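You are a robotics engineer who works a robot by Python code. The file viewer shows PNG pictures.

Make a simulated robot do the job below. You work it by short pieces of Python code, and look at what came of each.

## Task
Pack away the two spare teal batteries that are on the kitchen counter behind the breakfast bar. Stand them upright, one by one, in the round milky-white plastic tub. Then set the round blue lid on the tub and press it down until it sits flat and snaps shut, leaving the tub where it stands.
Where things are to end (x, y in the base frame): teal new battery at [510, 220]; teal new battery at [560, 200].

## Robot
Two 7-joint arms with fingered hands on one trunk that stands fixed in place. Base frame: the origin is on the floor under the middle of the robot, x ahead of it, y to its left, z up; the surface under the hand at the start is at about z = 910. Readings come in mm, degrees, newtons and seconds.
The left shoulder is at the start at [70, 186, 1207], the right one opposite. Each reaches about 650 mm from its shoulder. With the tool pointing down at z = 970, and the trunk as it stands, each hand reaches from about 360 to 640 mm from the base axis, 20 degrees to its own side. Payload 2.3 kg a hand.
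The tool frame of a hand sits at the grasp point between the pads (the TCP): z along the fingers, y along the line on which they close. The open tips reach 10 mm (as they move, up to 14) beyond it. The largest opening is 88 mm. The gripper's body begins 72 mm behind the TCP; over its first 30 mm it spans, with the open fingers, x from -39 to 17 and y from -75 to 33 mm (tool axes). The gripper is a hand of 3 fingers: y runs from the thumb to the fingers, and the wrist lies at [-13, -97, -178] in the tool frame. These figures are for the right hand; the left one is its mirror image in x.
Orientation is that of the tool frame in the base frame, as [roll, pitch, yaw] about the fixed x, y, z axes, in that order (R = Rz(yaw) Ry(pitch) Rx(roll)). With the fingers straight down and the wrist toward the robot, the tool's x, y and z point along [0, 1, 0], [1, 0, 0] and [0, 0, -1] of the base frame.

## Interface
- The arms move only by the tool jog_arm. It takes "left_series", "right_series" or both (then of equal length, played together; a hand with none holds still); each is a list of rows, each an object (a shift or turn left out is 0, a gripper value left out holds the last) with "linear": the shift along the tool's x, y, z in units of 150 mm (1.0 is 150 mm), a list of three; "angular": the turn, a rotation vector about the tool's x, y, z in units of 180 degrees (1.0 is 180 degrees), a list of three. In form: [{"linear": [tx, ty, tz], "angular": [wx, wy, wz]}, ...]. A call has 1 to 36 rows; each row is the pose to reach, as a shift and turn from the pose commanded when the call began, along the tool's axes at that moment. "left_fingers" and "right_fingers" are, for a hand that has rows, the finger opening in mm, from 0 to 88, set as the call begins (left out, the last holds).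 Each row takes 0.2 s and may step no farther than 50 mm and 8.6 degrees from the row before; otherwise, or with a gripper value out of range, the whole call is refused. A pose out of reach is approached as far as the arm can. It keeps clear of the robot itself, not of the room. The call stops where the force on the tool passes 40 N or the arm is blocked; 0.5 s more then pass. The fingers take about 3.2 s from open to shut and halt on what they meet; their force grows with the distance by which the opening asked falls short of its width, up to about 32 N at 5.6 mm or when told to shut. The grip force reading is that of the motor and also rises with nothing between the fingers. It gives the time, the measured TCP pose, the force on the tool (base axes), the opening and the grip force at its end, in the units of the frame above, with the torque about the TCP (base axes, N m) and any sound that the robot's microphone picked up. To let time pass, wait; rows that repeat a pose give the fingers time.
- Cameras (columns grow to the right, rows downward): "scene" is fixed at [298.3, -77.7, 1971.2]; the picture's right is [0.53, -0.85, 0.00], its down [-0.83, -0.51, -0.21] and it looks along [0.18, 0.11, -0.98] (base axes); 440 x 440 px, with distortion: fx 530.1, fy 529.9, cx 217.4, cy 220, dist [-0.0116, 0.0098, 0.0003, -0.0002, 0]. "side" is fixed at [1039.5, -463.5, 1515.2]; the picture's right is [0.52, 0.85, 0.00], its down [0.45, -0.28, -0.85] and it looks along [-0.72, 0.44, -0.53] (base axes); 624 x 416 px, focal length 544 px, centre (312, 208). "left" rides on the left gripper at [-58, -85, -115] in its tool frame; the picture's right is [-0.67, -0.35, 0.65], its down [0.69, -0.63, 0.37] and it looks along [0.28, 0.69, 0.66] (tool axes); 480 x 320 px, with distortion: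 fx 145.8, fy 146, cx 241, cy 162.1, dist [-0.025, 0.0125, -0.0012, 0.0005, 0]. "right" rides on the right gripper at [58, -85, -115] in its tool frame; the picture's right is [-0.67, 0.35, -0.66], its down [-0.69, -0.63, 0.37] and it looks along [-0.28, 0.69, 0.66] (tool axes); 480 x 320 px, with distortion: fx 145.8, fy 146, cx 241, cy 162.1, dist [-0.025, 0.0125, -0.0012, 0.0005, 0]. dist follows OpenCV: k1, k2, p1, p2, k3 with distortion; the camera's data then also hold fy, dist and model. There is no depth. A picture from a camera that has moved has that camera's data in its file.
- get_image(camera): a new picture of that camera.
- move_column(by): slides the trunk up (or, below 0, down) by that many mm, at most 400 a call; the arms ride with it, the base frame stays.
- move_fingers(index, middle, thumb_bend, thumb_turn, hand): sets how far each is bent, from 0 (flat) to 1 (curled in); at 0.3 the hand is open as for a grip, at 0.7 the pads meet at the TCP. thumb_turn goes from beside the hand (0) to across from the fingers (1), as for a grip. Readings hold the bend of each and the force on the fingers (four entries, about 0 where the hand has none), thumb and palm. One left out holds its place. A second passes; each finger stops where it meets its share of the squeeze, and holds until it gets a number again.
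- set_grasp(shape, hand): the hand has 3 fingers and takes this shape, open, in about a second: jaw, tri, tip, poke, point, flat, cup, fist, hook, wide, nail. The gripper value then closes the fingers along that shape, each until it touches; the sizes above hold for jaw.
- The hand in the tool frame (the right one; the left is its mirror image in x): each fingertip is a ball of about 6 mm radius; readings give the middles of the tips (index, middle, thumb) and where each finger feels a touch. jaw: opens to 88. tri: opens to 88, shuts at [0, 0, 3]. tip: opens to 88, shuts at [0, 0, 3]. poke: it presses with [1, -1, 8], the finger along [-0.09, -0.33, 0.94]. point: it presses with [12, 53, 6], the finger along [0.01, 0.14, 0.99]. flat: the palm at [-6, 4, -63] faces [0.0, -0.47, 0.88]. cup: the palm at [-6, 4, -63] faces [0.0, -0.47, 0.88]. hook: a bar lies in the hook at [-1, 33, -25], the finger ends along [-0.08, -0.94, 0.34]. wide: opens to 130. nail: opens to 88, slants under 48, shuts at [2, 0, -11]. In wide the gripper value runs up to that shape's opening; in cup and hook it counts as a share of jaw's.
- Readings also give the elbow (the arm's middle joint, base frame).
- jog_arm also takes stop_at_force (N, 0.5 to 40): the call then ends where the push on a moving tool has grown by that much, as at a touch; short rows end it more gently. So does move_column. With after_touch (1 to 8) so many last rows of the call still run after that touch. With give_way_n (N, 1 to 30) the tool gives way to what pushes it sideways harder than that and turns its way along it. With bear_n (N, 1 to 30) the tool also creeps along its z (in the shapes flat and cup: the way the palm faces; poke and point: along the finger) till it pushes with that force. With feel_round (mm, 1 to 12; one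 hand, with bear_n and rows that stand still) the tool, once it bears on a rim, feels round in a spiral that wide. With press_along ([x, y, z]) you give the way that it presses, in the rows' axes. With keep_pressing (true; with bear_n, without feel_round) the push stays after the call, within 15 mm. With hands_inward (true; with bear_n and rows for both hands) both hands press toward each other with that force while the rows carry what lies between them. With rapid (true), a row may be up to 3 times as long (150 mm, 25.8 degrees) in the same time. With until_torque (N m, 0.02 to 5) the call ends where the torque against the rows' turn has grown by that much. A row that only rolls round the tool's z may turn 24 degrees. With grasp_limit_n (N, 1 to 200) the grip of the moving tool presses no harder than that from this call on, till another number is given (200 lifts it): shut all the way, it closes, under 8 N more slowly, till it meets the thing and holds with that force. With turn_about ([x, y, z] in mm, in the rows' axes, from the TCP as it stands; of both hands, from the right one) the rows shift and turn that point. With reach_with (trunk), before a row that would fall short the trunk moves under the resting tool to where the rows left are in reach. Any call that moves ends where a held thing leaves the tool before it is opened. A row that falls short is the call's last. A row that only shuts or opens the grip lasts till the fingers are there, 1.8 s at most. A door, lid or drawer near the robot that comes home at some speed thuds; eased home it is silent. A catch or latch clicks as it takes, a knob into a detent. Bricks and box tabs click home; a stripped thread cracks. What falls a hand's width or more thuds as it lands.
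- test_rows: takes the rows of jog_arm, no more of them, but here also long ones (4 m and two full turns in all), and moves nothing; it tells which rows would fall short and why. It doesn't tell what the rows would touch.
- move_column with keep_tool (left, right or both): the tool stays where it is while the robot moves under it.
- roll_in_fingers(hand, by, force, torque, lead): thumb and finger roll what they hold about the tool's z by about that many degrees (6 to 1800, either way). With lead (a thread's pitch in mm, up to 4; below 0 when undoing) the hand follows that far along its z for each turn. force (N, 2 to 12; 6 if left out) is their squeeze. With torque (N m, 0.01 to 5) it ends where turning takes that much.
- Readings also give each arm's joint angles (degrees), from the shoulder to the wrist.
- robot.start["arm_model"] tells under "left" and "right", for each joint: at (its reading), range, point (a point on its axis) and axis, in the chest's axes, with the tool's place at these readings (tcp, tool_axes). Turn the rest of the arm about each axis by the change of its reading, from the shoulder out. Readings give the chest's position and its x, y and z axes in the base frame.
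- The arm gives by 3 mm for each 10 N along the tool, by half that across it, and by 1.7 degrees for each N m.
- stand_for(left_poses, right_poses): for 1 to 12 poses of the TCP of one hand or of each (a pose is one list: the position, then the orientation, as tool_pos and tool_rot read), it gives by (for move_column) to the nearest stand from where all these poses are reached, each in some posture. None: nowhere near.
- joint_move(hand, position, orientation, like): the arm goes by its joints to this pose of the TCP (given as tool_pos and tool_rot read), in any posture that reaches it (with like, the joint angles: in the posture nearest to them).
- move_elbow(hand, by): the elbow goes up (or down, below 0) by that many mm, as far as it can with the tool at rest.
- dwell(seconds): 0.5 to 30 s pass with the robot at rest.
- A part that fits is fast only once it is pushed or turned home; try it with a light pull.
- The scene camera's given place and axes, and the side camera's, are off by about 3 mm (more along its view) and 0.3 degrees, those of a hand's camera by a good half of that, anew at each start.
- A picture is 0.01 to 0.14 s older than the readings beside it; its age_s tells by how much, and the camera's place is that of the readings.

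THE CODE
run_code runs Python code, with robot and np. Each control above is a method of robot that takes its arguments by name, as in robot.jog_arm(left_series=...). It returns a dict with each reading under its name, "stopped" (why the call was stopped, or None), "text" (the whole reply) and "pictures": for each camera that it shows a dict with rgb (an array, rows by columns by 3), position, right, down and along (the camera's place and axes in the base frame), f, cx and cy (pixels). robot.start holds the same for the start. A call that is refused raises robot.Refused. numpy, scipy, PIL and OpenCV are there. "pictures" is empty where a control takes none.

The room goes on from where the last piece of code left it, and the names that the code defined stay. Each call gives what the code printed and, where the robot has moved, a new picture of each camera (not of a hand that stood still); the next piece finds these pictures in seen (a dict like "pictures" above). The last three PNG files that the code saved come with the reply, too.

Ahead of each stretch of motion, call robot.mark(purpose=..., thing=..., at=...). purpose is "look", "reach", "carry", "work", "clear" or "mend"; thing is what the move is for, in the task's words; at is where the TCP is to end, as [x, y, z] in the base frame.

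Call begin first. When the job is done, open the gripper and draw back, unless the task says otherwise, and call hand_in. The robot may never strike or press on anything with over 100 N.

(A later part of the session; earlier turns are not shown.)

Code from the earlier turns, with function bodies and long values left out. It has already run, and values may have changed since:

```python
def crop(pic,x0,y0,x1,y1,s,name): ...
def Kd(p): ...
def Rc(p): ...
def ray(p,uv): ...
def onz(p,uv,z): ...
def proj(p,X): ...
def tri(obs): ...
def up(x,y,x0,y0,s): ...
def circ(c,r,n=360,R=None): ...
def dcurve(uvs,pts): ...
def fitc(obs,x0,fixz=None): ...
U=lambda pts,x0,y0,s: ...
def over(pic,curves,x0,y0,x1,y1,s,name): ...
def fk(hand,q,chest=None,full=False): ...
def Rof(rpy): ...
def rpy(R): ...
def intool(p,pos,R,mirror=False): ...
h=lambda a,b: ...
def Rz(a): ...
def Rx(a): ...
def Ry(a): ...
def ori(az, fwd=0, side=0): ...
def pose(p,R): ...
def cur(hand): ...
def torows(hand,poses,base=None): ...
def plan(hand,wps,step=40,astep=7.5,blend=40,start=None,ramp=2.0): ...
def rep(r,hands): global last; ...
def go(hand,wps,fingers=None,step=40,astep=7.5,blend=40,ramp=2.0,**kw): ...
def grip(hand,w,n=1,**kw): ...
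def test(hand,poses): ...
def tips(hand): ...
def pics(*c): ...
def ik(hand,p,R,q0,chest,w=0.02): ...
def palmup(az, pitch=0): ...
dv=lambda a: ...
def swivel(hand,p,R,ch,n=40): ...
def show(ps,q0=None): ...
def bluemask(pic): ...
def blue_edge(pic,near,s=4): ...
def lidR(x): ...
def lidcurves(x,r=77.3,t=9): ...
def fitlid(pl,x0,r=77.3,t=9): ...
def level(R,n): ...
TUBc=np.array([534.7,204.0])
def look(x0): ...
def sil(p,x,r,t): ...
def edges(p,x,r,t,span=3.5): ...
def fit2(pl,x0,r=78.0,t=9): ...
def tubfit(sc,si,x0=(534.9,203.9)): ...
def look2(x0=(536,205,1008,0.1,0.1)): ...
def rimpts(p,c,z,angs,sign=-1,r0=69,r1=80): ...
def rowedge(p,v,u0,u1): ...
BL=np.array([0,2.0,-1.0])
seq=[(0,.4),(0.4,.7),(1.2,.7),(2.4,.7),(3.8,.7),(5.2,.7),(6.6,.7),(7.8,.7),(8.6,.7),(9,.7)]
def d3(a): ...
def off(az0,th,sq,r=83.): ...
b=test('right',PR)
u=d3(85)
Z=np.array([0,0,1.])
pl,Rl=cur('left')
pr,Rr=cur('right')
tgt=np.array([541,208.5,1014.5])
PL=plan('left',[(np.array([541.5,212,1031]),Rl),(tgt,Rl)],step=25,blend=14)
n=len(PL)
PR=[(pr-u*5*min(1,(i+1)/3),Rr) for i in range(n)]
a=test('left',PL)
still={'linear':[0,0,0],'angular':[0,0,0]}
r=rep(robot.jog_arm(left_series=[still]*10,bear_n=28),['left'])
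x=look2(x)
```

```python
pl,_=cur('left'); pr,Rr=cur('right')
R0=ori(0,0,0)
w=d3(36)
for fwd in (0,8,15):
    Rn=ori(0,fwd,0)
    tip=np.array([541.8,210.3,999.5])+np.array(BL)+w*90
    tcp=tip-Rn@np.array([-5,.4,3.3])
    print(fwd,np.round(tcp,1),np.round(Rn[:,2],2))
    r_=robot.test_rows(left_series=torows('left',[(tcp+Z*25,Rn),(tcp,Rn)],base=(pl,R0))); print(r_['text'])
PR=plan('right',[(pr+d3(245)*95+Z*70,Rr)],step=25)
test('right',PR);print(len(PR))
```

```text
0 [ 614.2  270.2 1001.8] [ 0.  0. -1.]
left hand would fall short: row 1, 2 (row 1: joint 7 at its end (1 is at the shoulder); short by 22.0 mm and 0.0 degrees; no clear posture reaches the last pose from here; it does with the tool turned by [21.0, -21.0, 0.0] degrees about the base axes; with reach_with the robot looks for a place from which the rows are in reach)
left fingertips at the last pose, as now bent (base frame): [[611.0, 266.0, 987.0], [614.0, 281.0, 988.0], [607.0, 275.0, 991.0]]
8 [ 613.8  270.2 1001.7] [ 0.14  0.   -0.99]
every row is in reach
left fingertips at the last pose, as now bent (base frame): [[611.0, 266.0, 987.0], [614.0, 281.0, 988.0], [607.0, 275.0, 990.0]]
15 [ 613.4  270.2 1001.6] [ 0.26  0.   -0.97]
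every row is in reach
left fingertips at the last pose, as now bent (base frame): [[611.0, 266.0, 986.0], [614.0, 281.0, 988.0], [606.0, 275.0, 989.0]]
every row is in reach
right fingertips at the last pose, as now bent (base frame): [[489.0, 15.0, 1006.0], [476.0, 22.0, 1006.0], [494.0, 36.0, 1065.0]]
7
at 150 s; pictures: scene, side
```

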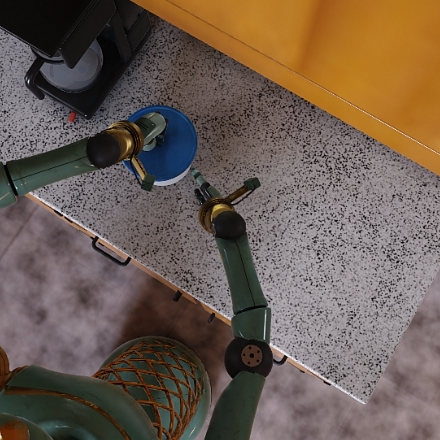

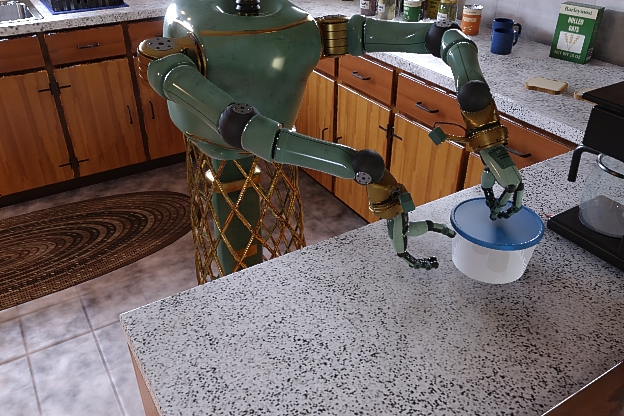

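```python
Rn=ori(0,12,0)
base=(np.array([539.,210,997]),R0)
tip=np.array([541.8,210.3,999.5])+np.array(BL)+w*92
tcp=tip-Rn@np.array([-5,.4,3.3])
PL=plan('left',[(np.array([540,210,1030.]),R0),(tcp+Z*22,Rn)],step=22,blend=14,start=base)
n=len(PL)
pe=pr+d3(245)*95+Z*70
PR=[(pr+(pe-pr)*(0.5-0.5*np.cos(np.pi*(i+1)/n)),Rr) for i in range(n)]
print([np.round(p) for p,_ in PL])
ls=torows('left',PL,base=base); rs=torows('right',PR)
t_=robot.test_rows(left_series=ls,right_series=rs); print(t_['text'])
assert t_['text'].startswith('every row')
robot.mark(purpose='mend',thing='round milky-white plastic tub',at=[float(v) for v in tcp+Z*22])
r=rep(robot.jog_arm(left_series=ls,right_series=rs,right_fingers=88),['left','right'])
x=look2(x)
```

```text
[array([ 539.,  210., 1002.]), array([ 540.,  210., 1018.]), array([ 551.,  219., 1029.]), array([ 567.,  232., 1028.]), array([ 583.,  245., 1026.]), array([ 599.,  258., 1025.]), array([ 611.,  268., 1024.]), array([ 615.,  271., 1024.])]
every row is in reach
left fingertips at the last pose, as now bent (base frame): [[614.0, 267.0, 1019.0], [617.0, 282.0, 1021.0], [609.0, 276.0, 1022.0]]
right fingertips at the last pose, as now bent (base frame): [[489.0, 15.0, 1006.0], [476.0, 22.0, 1006.0], [494.0, 36.0, 1065.0]]
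t 152.9 stopped None
  left {'tool_pos': [615.9, 272.2, 1022.2], 'tool_rot': [168.0, -0.3, 89.9], 'force': [1.3, -0.8, 0.2], 'wrist_torque': [0.01, 0.03, 0.01], 'grip_width': 2.6, 'grip_force': 3.0, 'shape': 'jaw', 'bend': [0.72, 0.72, 0.62, 1.0], 'finger forces': [0.0, 0.1, 0.0, 0.0, 0.0, 0.0], 'fingertips': [[-3.2, -2.7, 1.8], [8.1, -0.2, 1.1], [2.6, -7.4, -0.6]], 'joint angles': [92.0, 36.8, 76.0, 49.9, 82.6, 33.8, -158.0], 'elbow': [268.2, 304.8, 1206.7]}
  right {'tool_pos': [487.1, 26.6, 1035.6], 'tool_rot': [-110.4, 0.1, -27.9], 'force': [0.1, -0.1, 0.3], 'wrist_torque': [0.0, 0.01, 0.0], 'grip_width': 82.5, 'grip_force': 0.0, 'shape': 'jaw', 'bend': [0.32, 0.3, 0.33, 0.97], 'finger forces': [0.0, 0.0, 0.1, 0.0, 0.0, 0.0], 'fingertips': [[5.2, 46.0, 3.3], [-9.2, 50.3, 3.8], [-0.3, -49.9, 0.8]], 'joint angles': [89.9, 25.0, 86.3, 87.0, 89.9, 53.4, -0.1], 'elbow': [288.8, -262.4, 1203.6]}
  {"left joints allow a turn about the tool's z of": [0.0, -50.0], "right joints allow a turn about the tool's z of": [260.0, -360.0], 'trunk travel left (down, up)': [-764.0, 76.0], 'chest position': [7.7, 1.4, 1206.4]}
lid [ 541.3  210.2 1003.9   -1.     0.1] 0.19 [117, 121] tub [541.8 209.8] off fw,lf [-0.1  0.6] tilt about fw,lf [-0.7  0.7]
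at 153 s; pictures: scene, right, left, side, a.png, b.png
```

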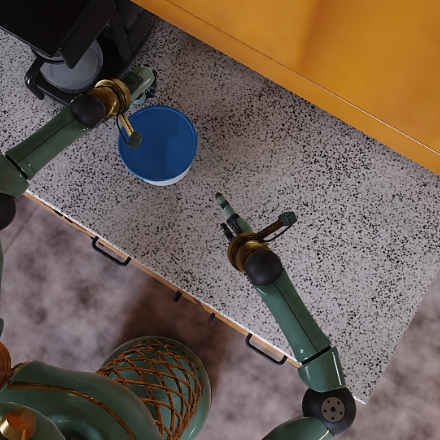

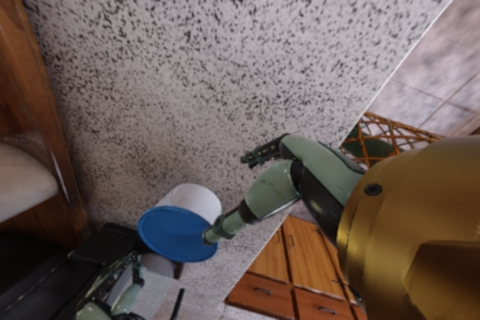

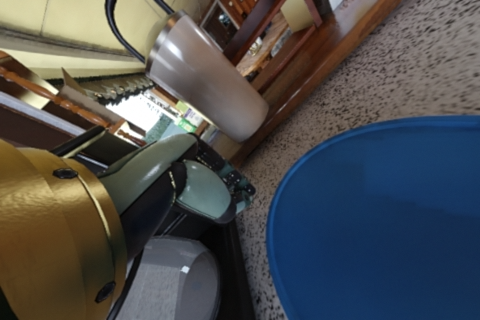

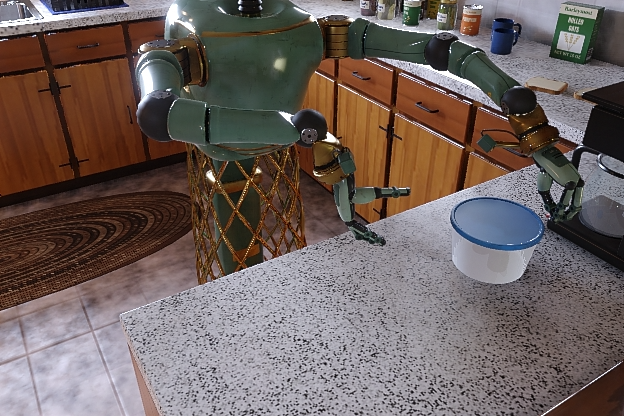

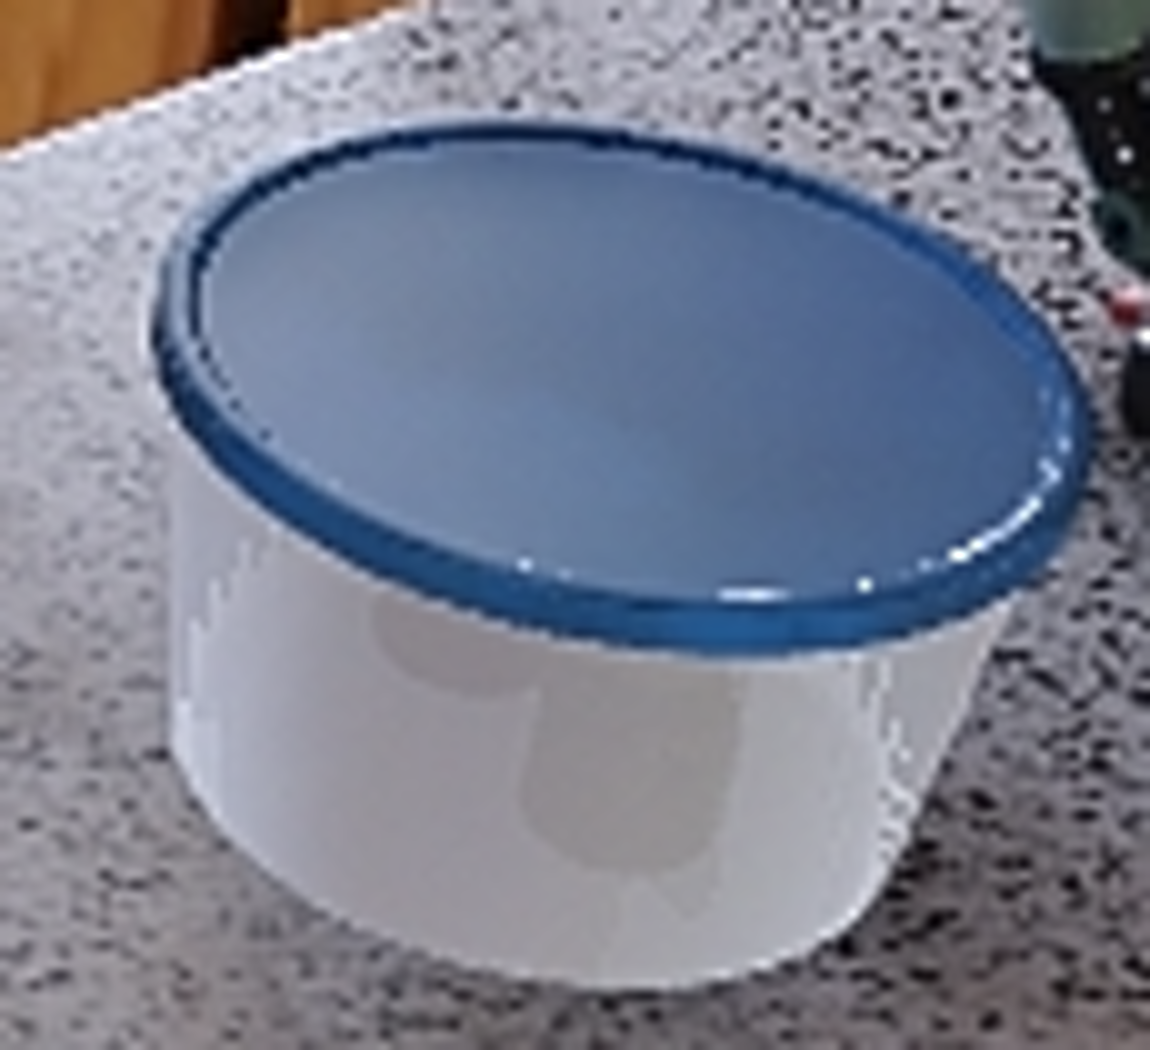

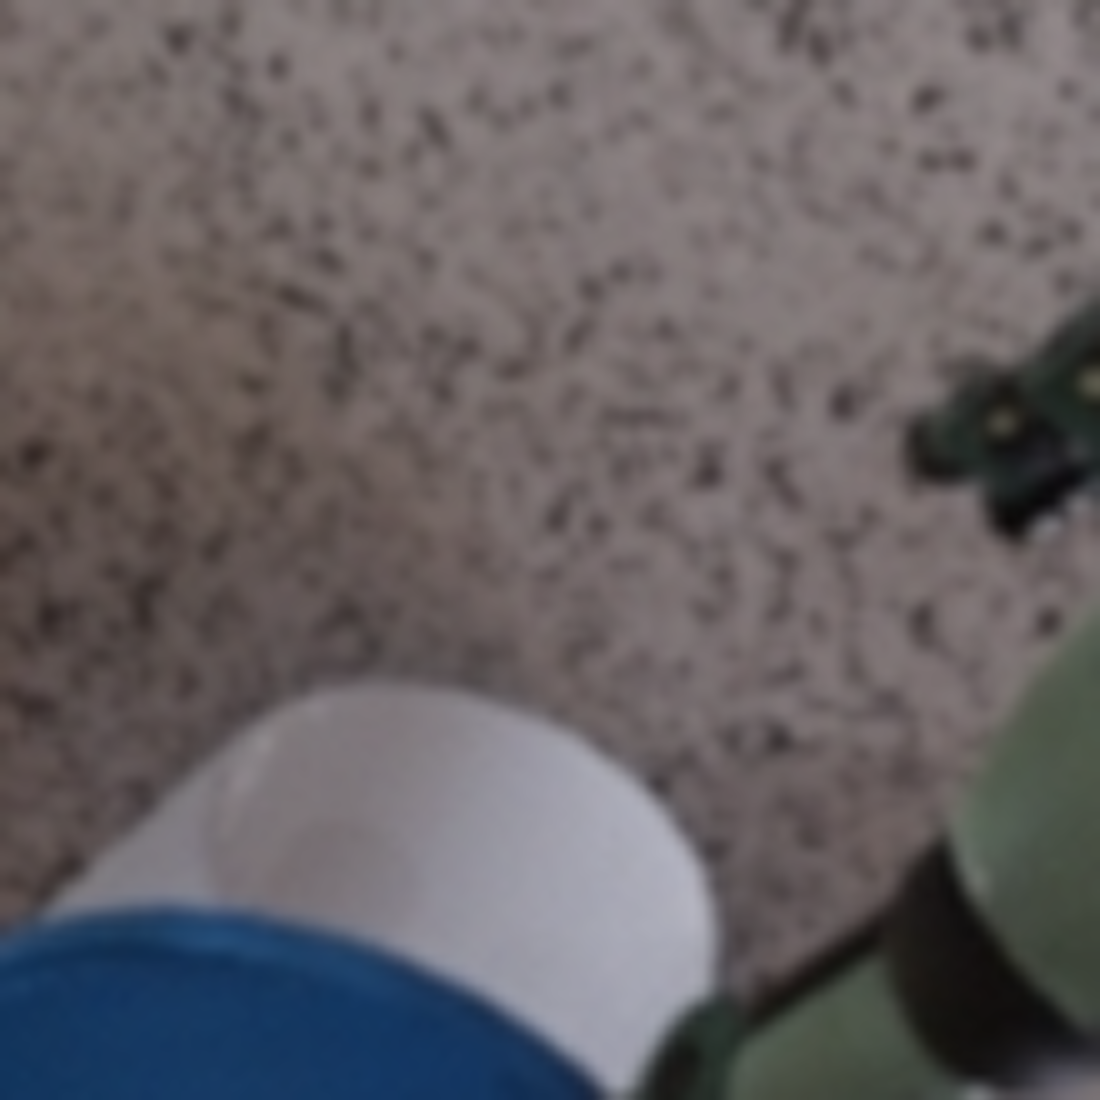

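```python
pl,Rl=cur('left'); w=d3(39)
PL=[(pl-Z*a-w*b,Rl) for a,b in [(4,0),(11,0),(17,.5),(20,2.5),(20.5,5),(20.5,7),(20.5,8.7),(20.5,10.4),(20.5,12.1),(20.5,13.8),(20.5,15.4),(20.5,16.5)]]
assert test('left',PL)['text'].startswith('every row')
robot.mark(purpose='mend',thing='round milky-white plastic tub',at=[float(v) for v in PL[-1][0]])
r=rep(robot.jog_arm(left_series=torows('left',PL),stop_at_force=6),['left'])
x=look2(x); print(TUBc)
```

```text
every row is in reach
left fingertips at the last pose, as now bent (base frame): [[601.0, 258.0, 999.0], [602.0, 269.0, 999.0], [596.0, 263.0, 1001.0]]
t 155.9 stopped None
  left {'tool_pos': [602.2, 261.2, 1002.0], 'tool_rot': [168.1, -0.3, 89.8], 'force': [0.9, 1.2, -0.5], 'wrist_torque': [-0.04, 0.02, -0.02], 'grip_width': 0.0, 'grip_force': 12.8, 'shape': 'jaw', 'bend': [0.72, 0.72, 0.66, 1.0], 'finger forces': [0.1, 0.1, 0.0, 0.0, 0.0, 0.0], 'fingertips': [[-3.3, -5.6, 1.3], [8.7, 0.0, 3.8], [3.1, -5.8, -0.4]], 'joint angles': [91.8, 39.7, 72.1, 59.3, 72.8, 31.4, -144.5], 'elbow': [259.8, 311.7, 1204.5]}
  {"left joints allow a turn about the tool's z of": [0.0, -60.0], 'trunk travel left (down, up)': [-764.0, 76.0], 'chest position': [8.1, 1.3, 1206.4]}
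lid [ 532.4  203.6 1004.    -1.     0.2] 0.18 [116, 118] tub [533.2 202.7] off fw,lf [-0.1  1.2] tilt about fw,lf [-0.6  0.8]
[534.7 204. ]
at 156 s; pictures: scene, left, side, a.png, b.png
```

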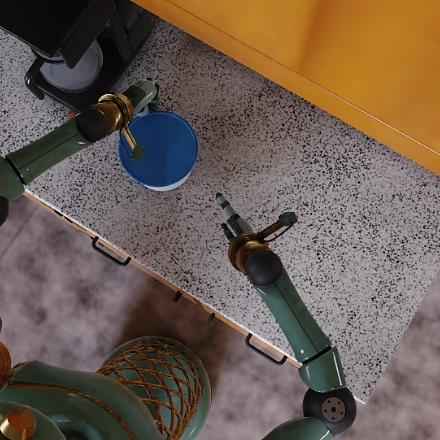

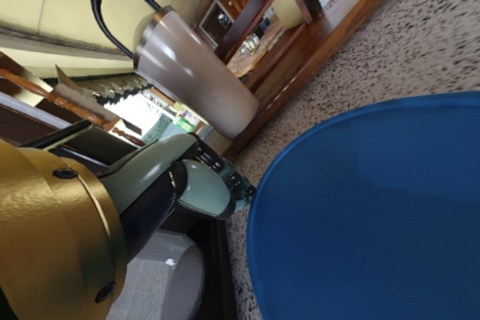

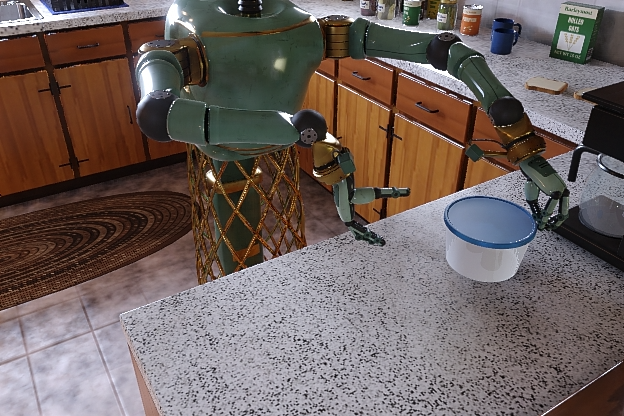

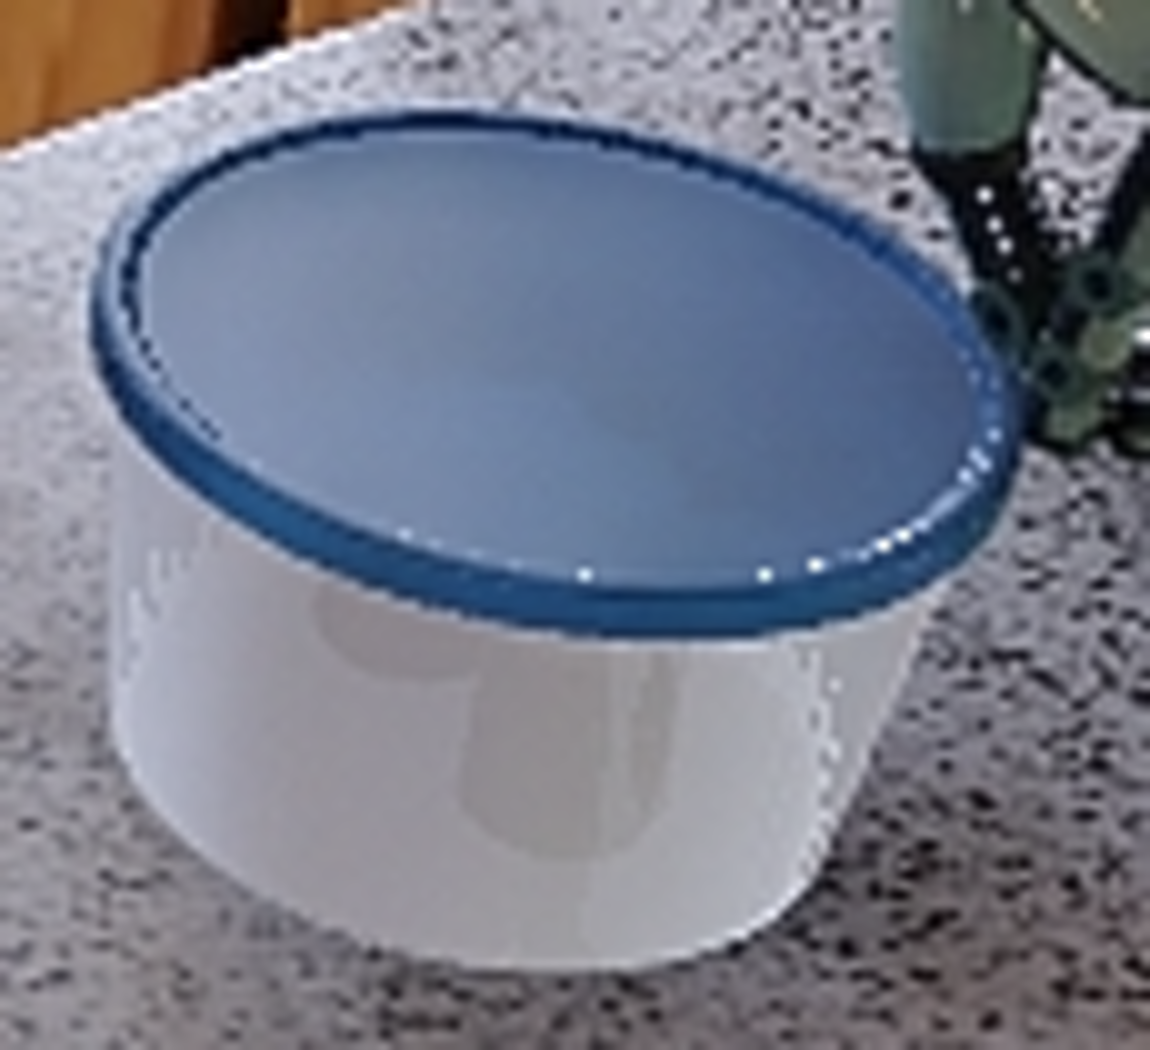

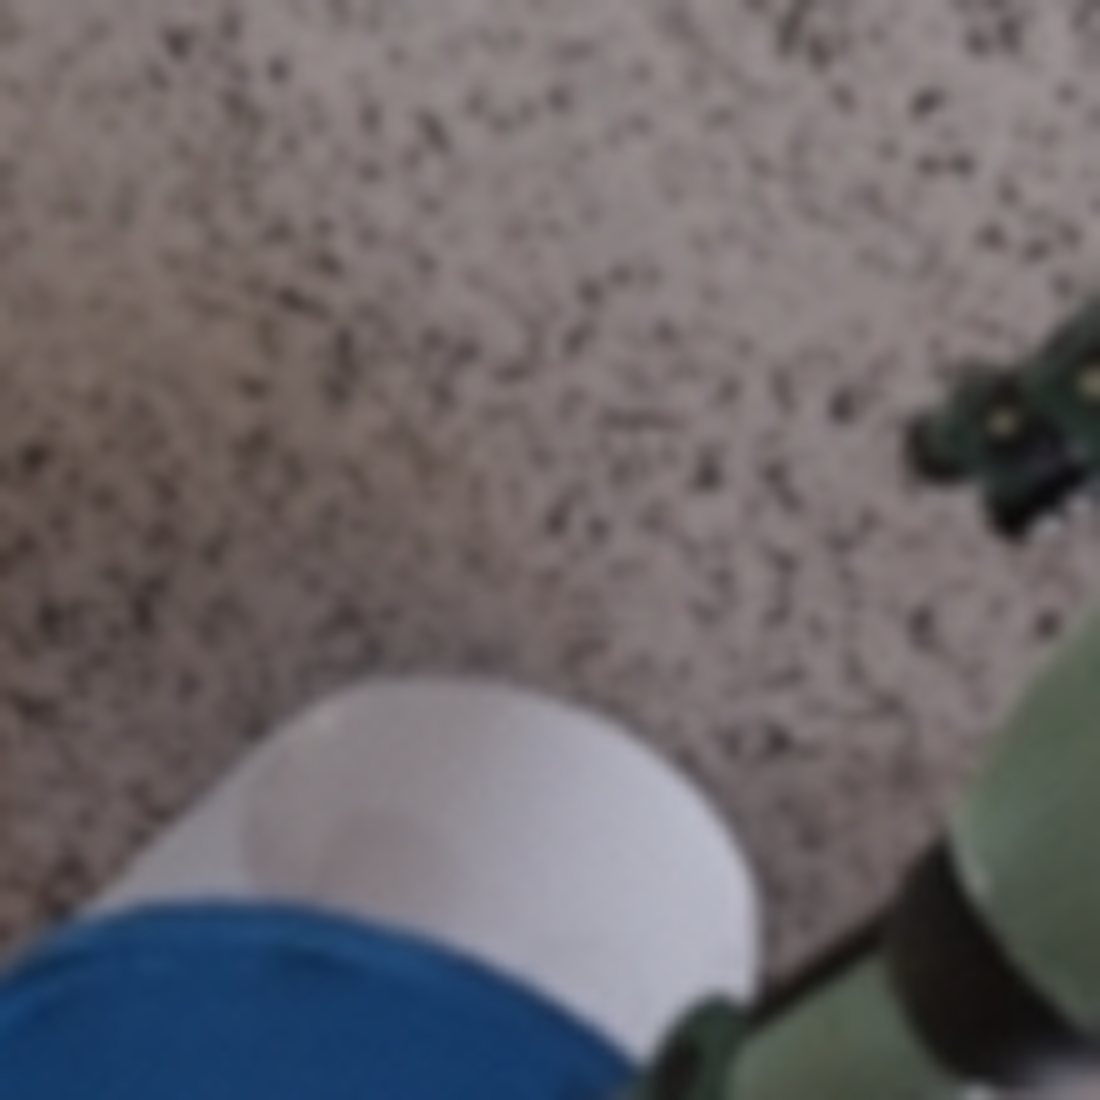

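```python
pl,Rl=cur('left')
end=np.array([470,265,1110.])
robot.mark(purpose='clear',thing='round milky-white plastic tub',at=[float(v) for v in end])
P1=[(pl+w*a+Z*b,Rl) for a,b in [(3,2),(5,12),(3,28),(-2,42)]]
assert test('left',P1+[(end,Rl)])['text'].startswith('every row')
r=rep(robot.jog_arm(left_series=torows('left',P1)),['left'])
r=go('left',[(end,Rl)],fingers=88,step=14)
x=look2(x)
si,sc=pics('side','scene')
from PIL import Image
s0=robot.start['pictures']
Image.fromarray(np.vstack([s0['side']['rgb'],si['rgb']]).astype('uint8')).resize((936,1248)).save('a.png')
Image.fromarray(np.hstack([s0['scene']['rgb'],sc['rgb']]).astype('uint8')).resize((1320,660)).save('b.png')
```

```text
every row is in reach
left fingertips at the last pose, as now bent (base frame): [[464.0, 260.0, 1107.0], [471.0, 274.0, 1106.0], [465.0, 268.0, 1108.0]]
t 158.1 stopped None
  left {'tool_pos': [598.6, 259.1, 1042.1], 'tool_rot': [168.1, -0.3, 89.9], 'force': [-0.6, 0.8, 0.1], 'wrist_torque': [0.02, 0.0, 0.0], 'grip_width': 0.7, 'grip_force': 3.2, 'shape': 'jaw', 'bend': [0.71, 0.71, 0.63, 1.0], 'finger forces': [0.1, 0.1, 0.0, 0.0, 0.1, 0.0], 'fingertips': [[-6.1, -2.1, 1.6], [9.1, 2.4, 3.2], [2.8, -7.6, 0.0]], 'joint angles': [97.9, 41.3, 72.6, 62.9, 75.5, 37.2, -146.3], 'elbow': [254.9, 322.7, 1225.8]}
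  {"left joints allow a turn about the tool's z of": [0.0, -60.0], 'trunk travel left (down, up)': [-764.0, 76.0], 'chest position': [7.6, 1.2, 1206.4]}
t 161.2 stopped None
  left {'tool_pos': [471.4, 265.6, 1111.2], 'tool_rot': [168.0, -0.3, 89.9], 'force': [0.1, 0.7, -0.7], 'wrist_torque': [0.02, -0.04, 0.01], 'grip_width': 80.9, 'grip_force': 0.0, 'shape': 'jaw', 'bend': [0.31, 0.3, 0.34, 0.97], 'finger forces': [0.0, 0.0, 0.0, 0.0, 0.1, 0.0], 'fingertips': [[-5.4, 49.4, 1.8], [10.3, 49.8, 4.0], [-0.3, -49.9, 0.7]], 'joint angles': [115.4, 71.2, 75.0, 112.3, 65.8, 59.3, -131.4], 'elbow': [158.6, 392.3, 1245.1]}
  {"left joints allow a turn about the tool's z of": [20.0, -140.0], 'trunk travel left (down, up)': [-764.0, 76.0], 'chest position': [6.9, 2.1, 1207.1]}
lid [ 531.1  202.7 1004.    -0.9    0.1] 0.2 [122, 120] tub [532.1 202. ] off fw,lf [-0.3  1.2] tilt about fw,lf [-0.6  0.6]
at 163 s; pictures: scene, left, side, a.png, b.png
```

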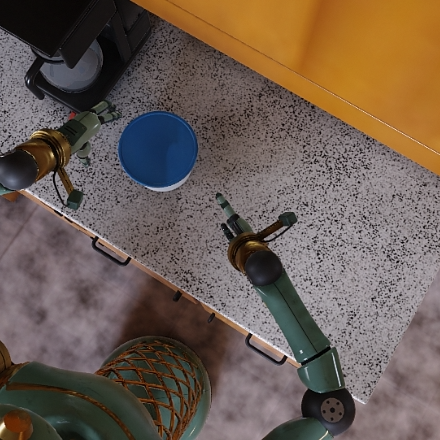

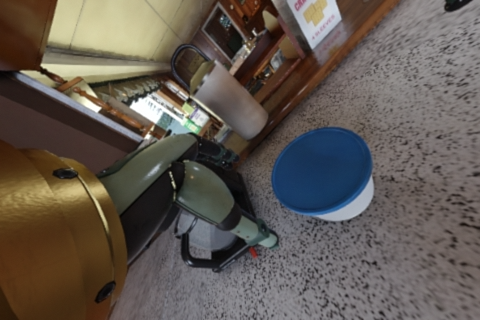

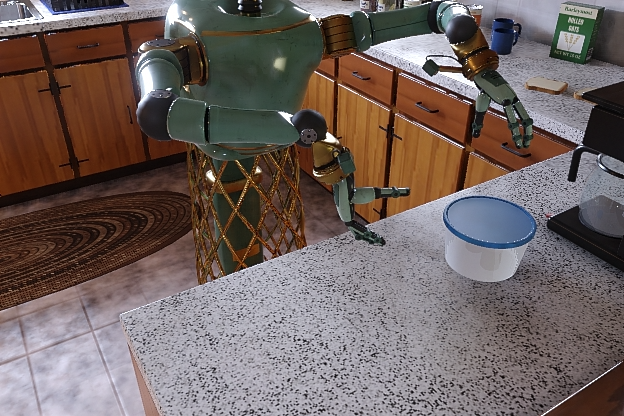

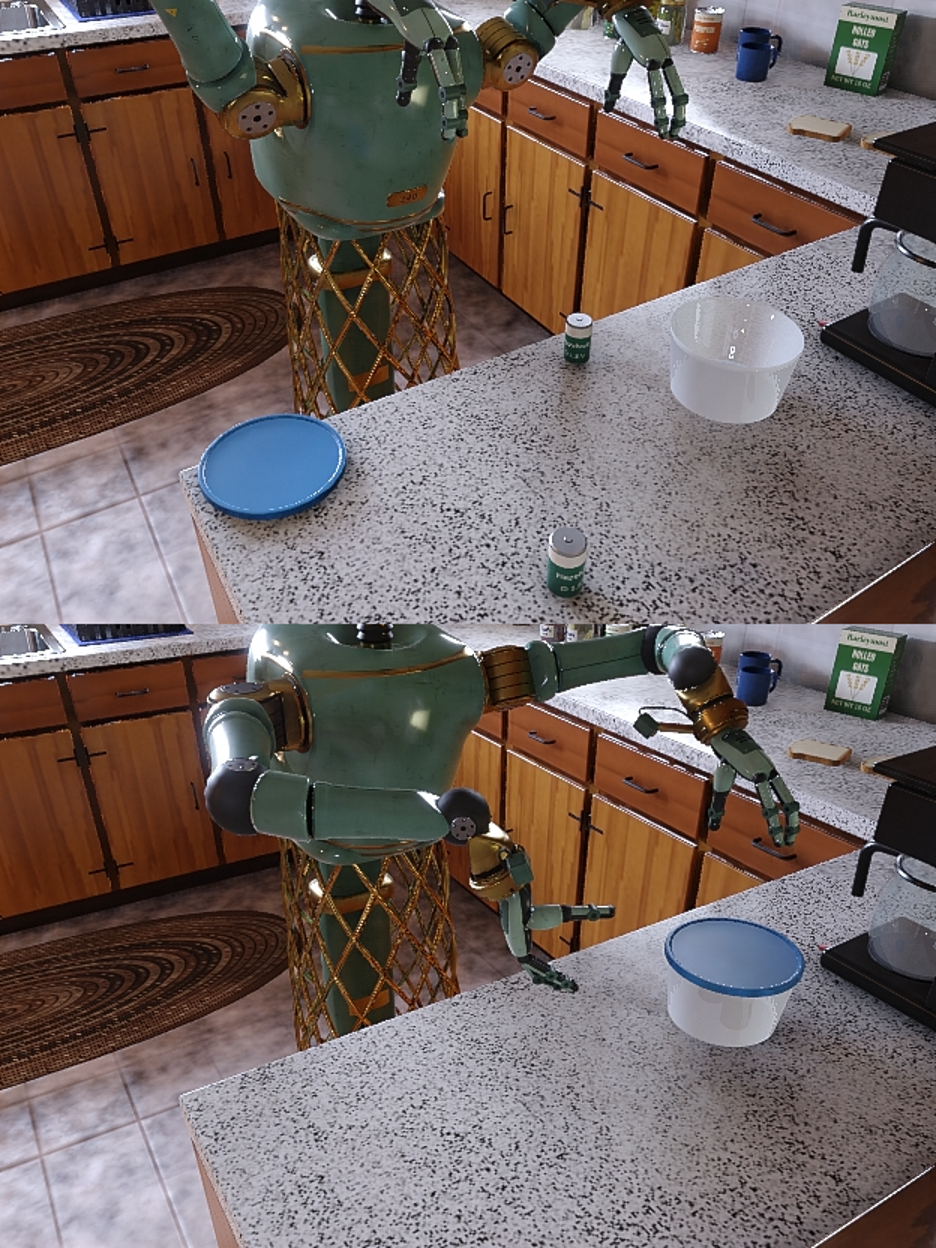

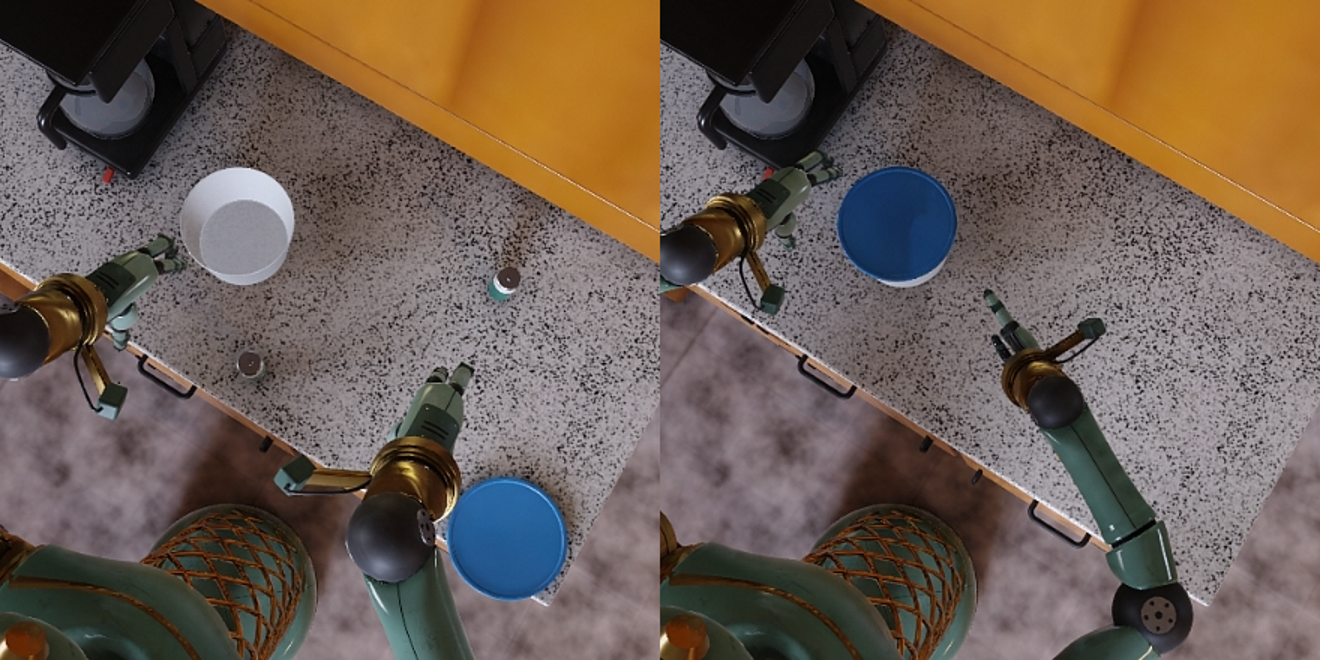

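```python
im=np.mean([pics('side')[0]['rgb'].astype(float) for _ in range(2)],axis=0)[190:290,435:545]
Image.fromarray(np.clip((im-110)*2.8,0,255).astype('uint8')).resize((990,900),Image.BICUBIC).save('c.png')
```

```text
at 165 s; pictures: c.png
```

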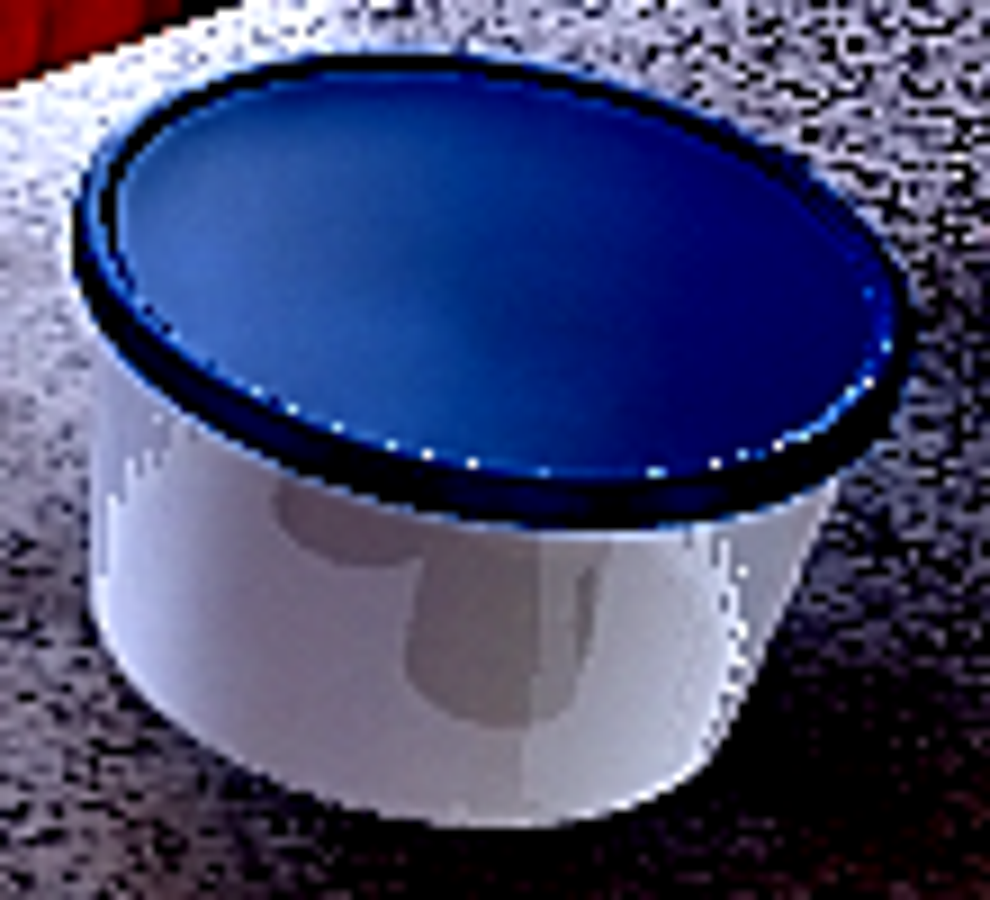

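Request:
hand_in()

```text
Handed in.
```

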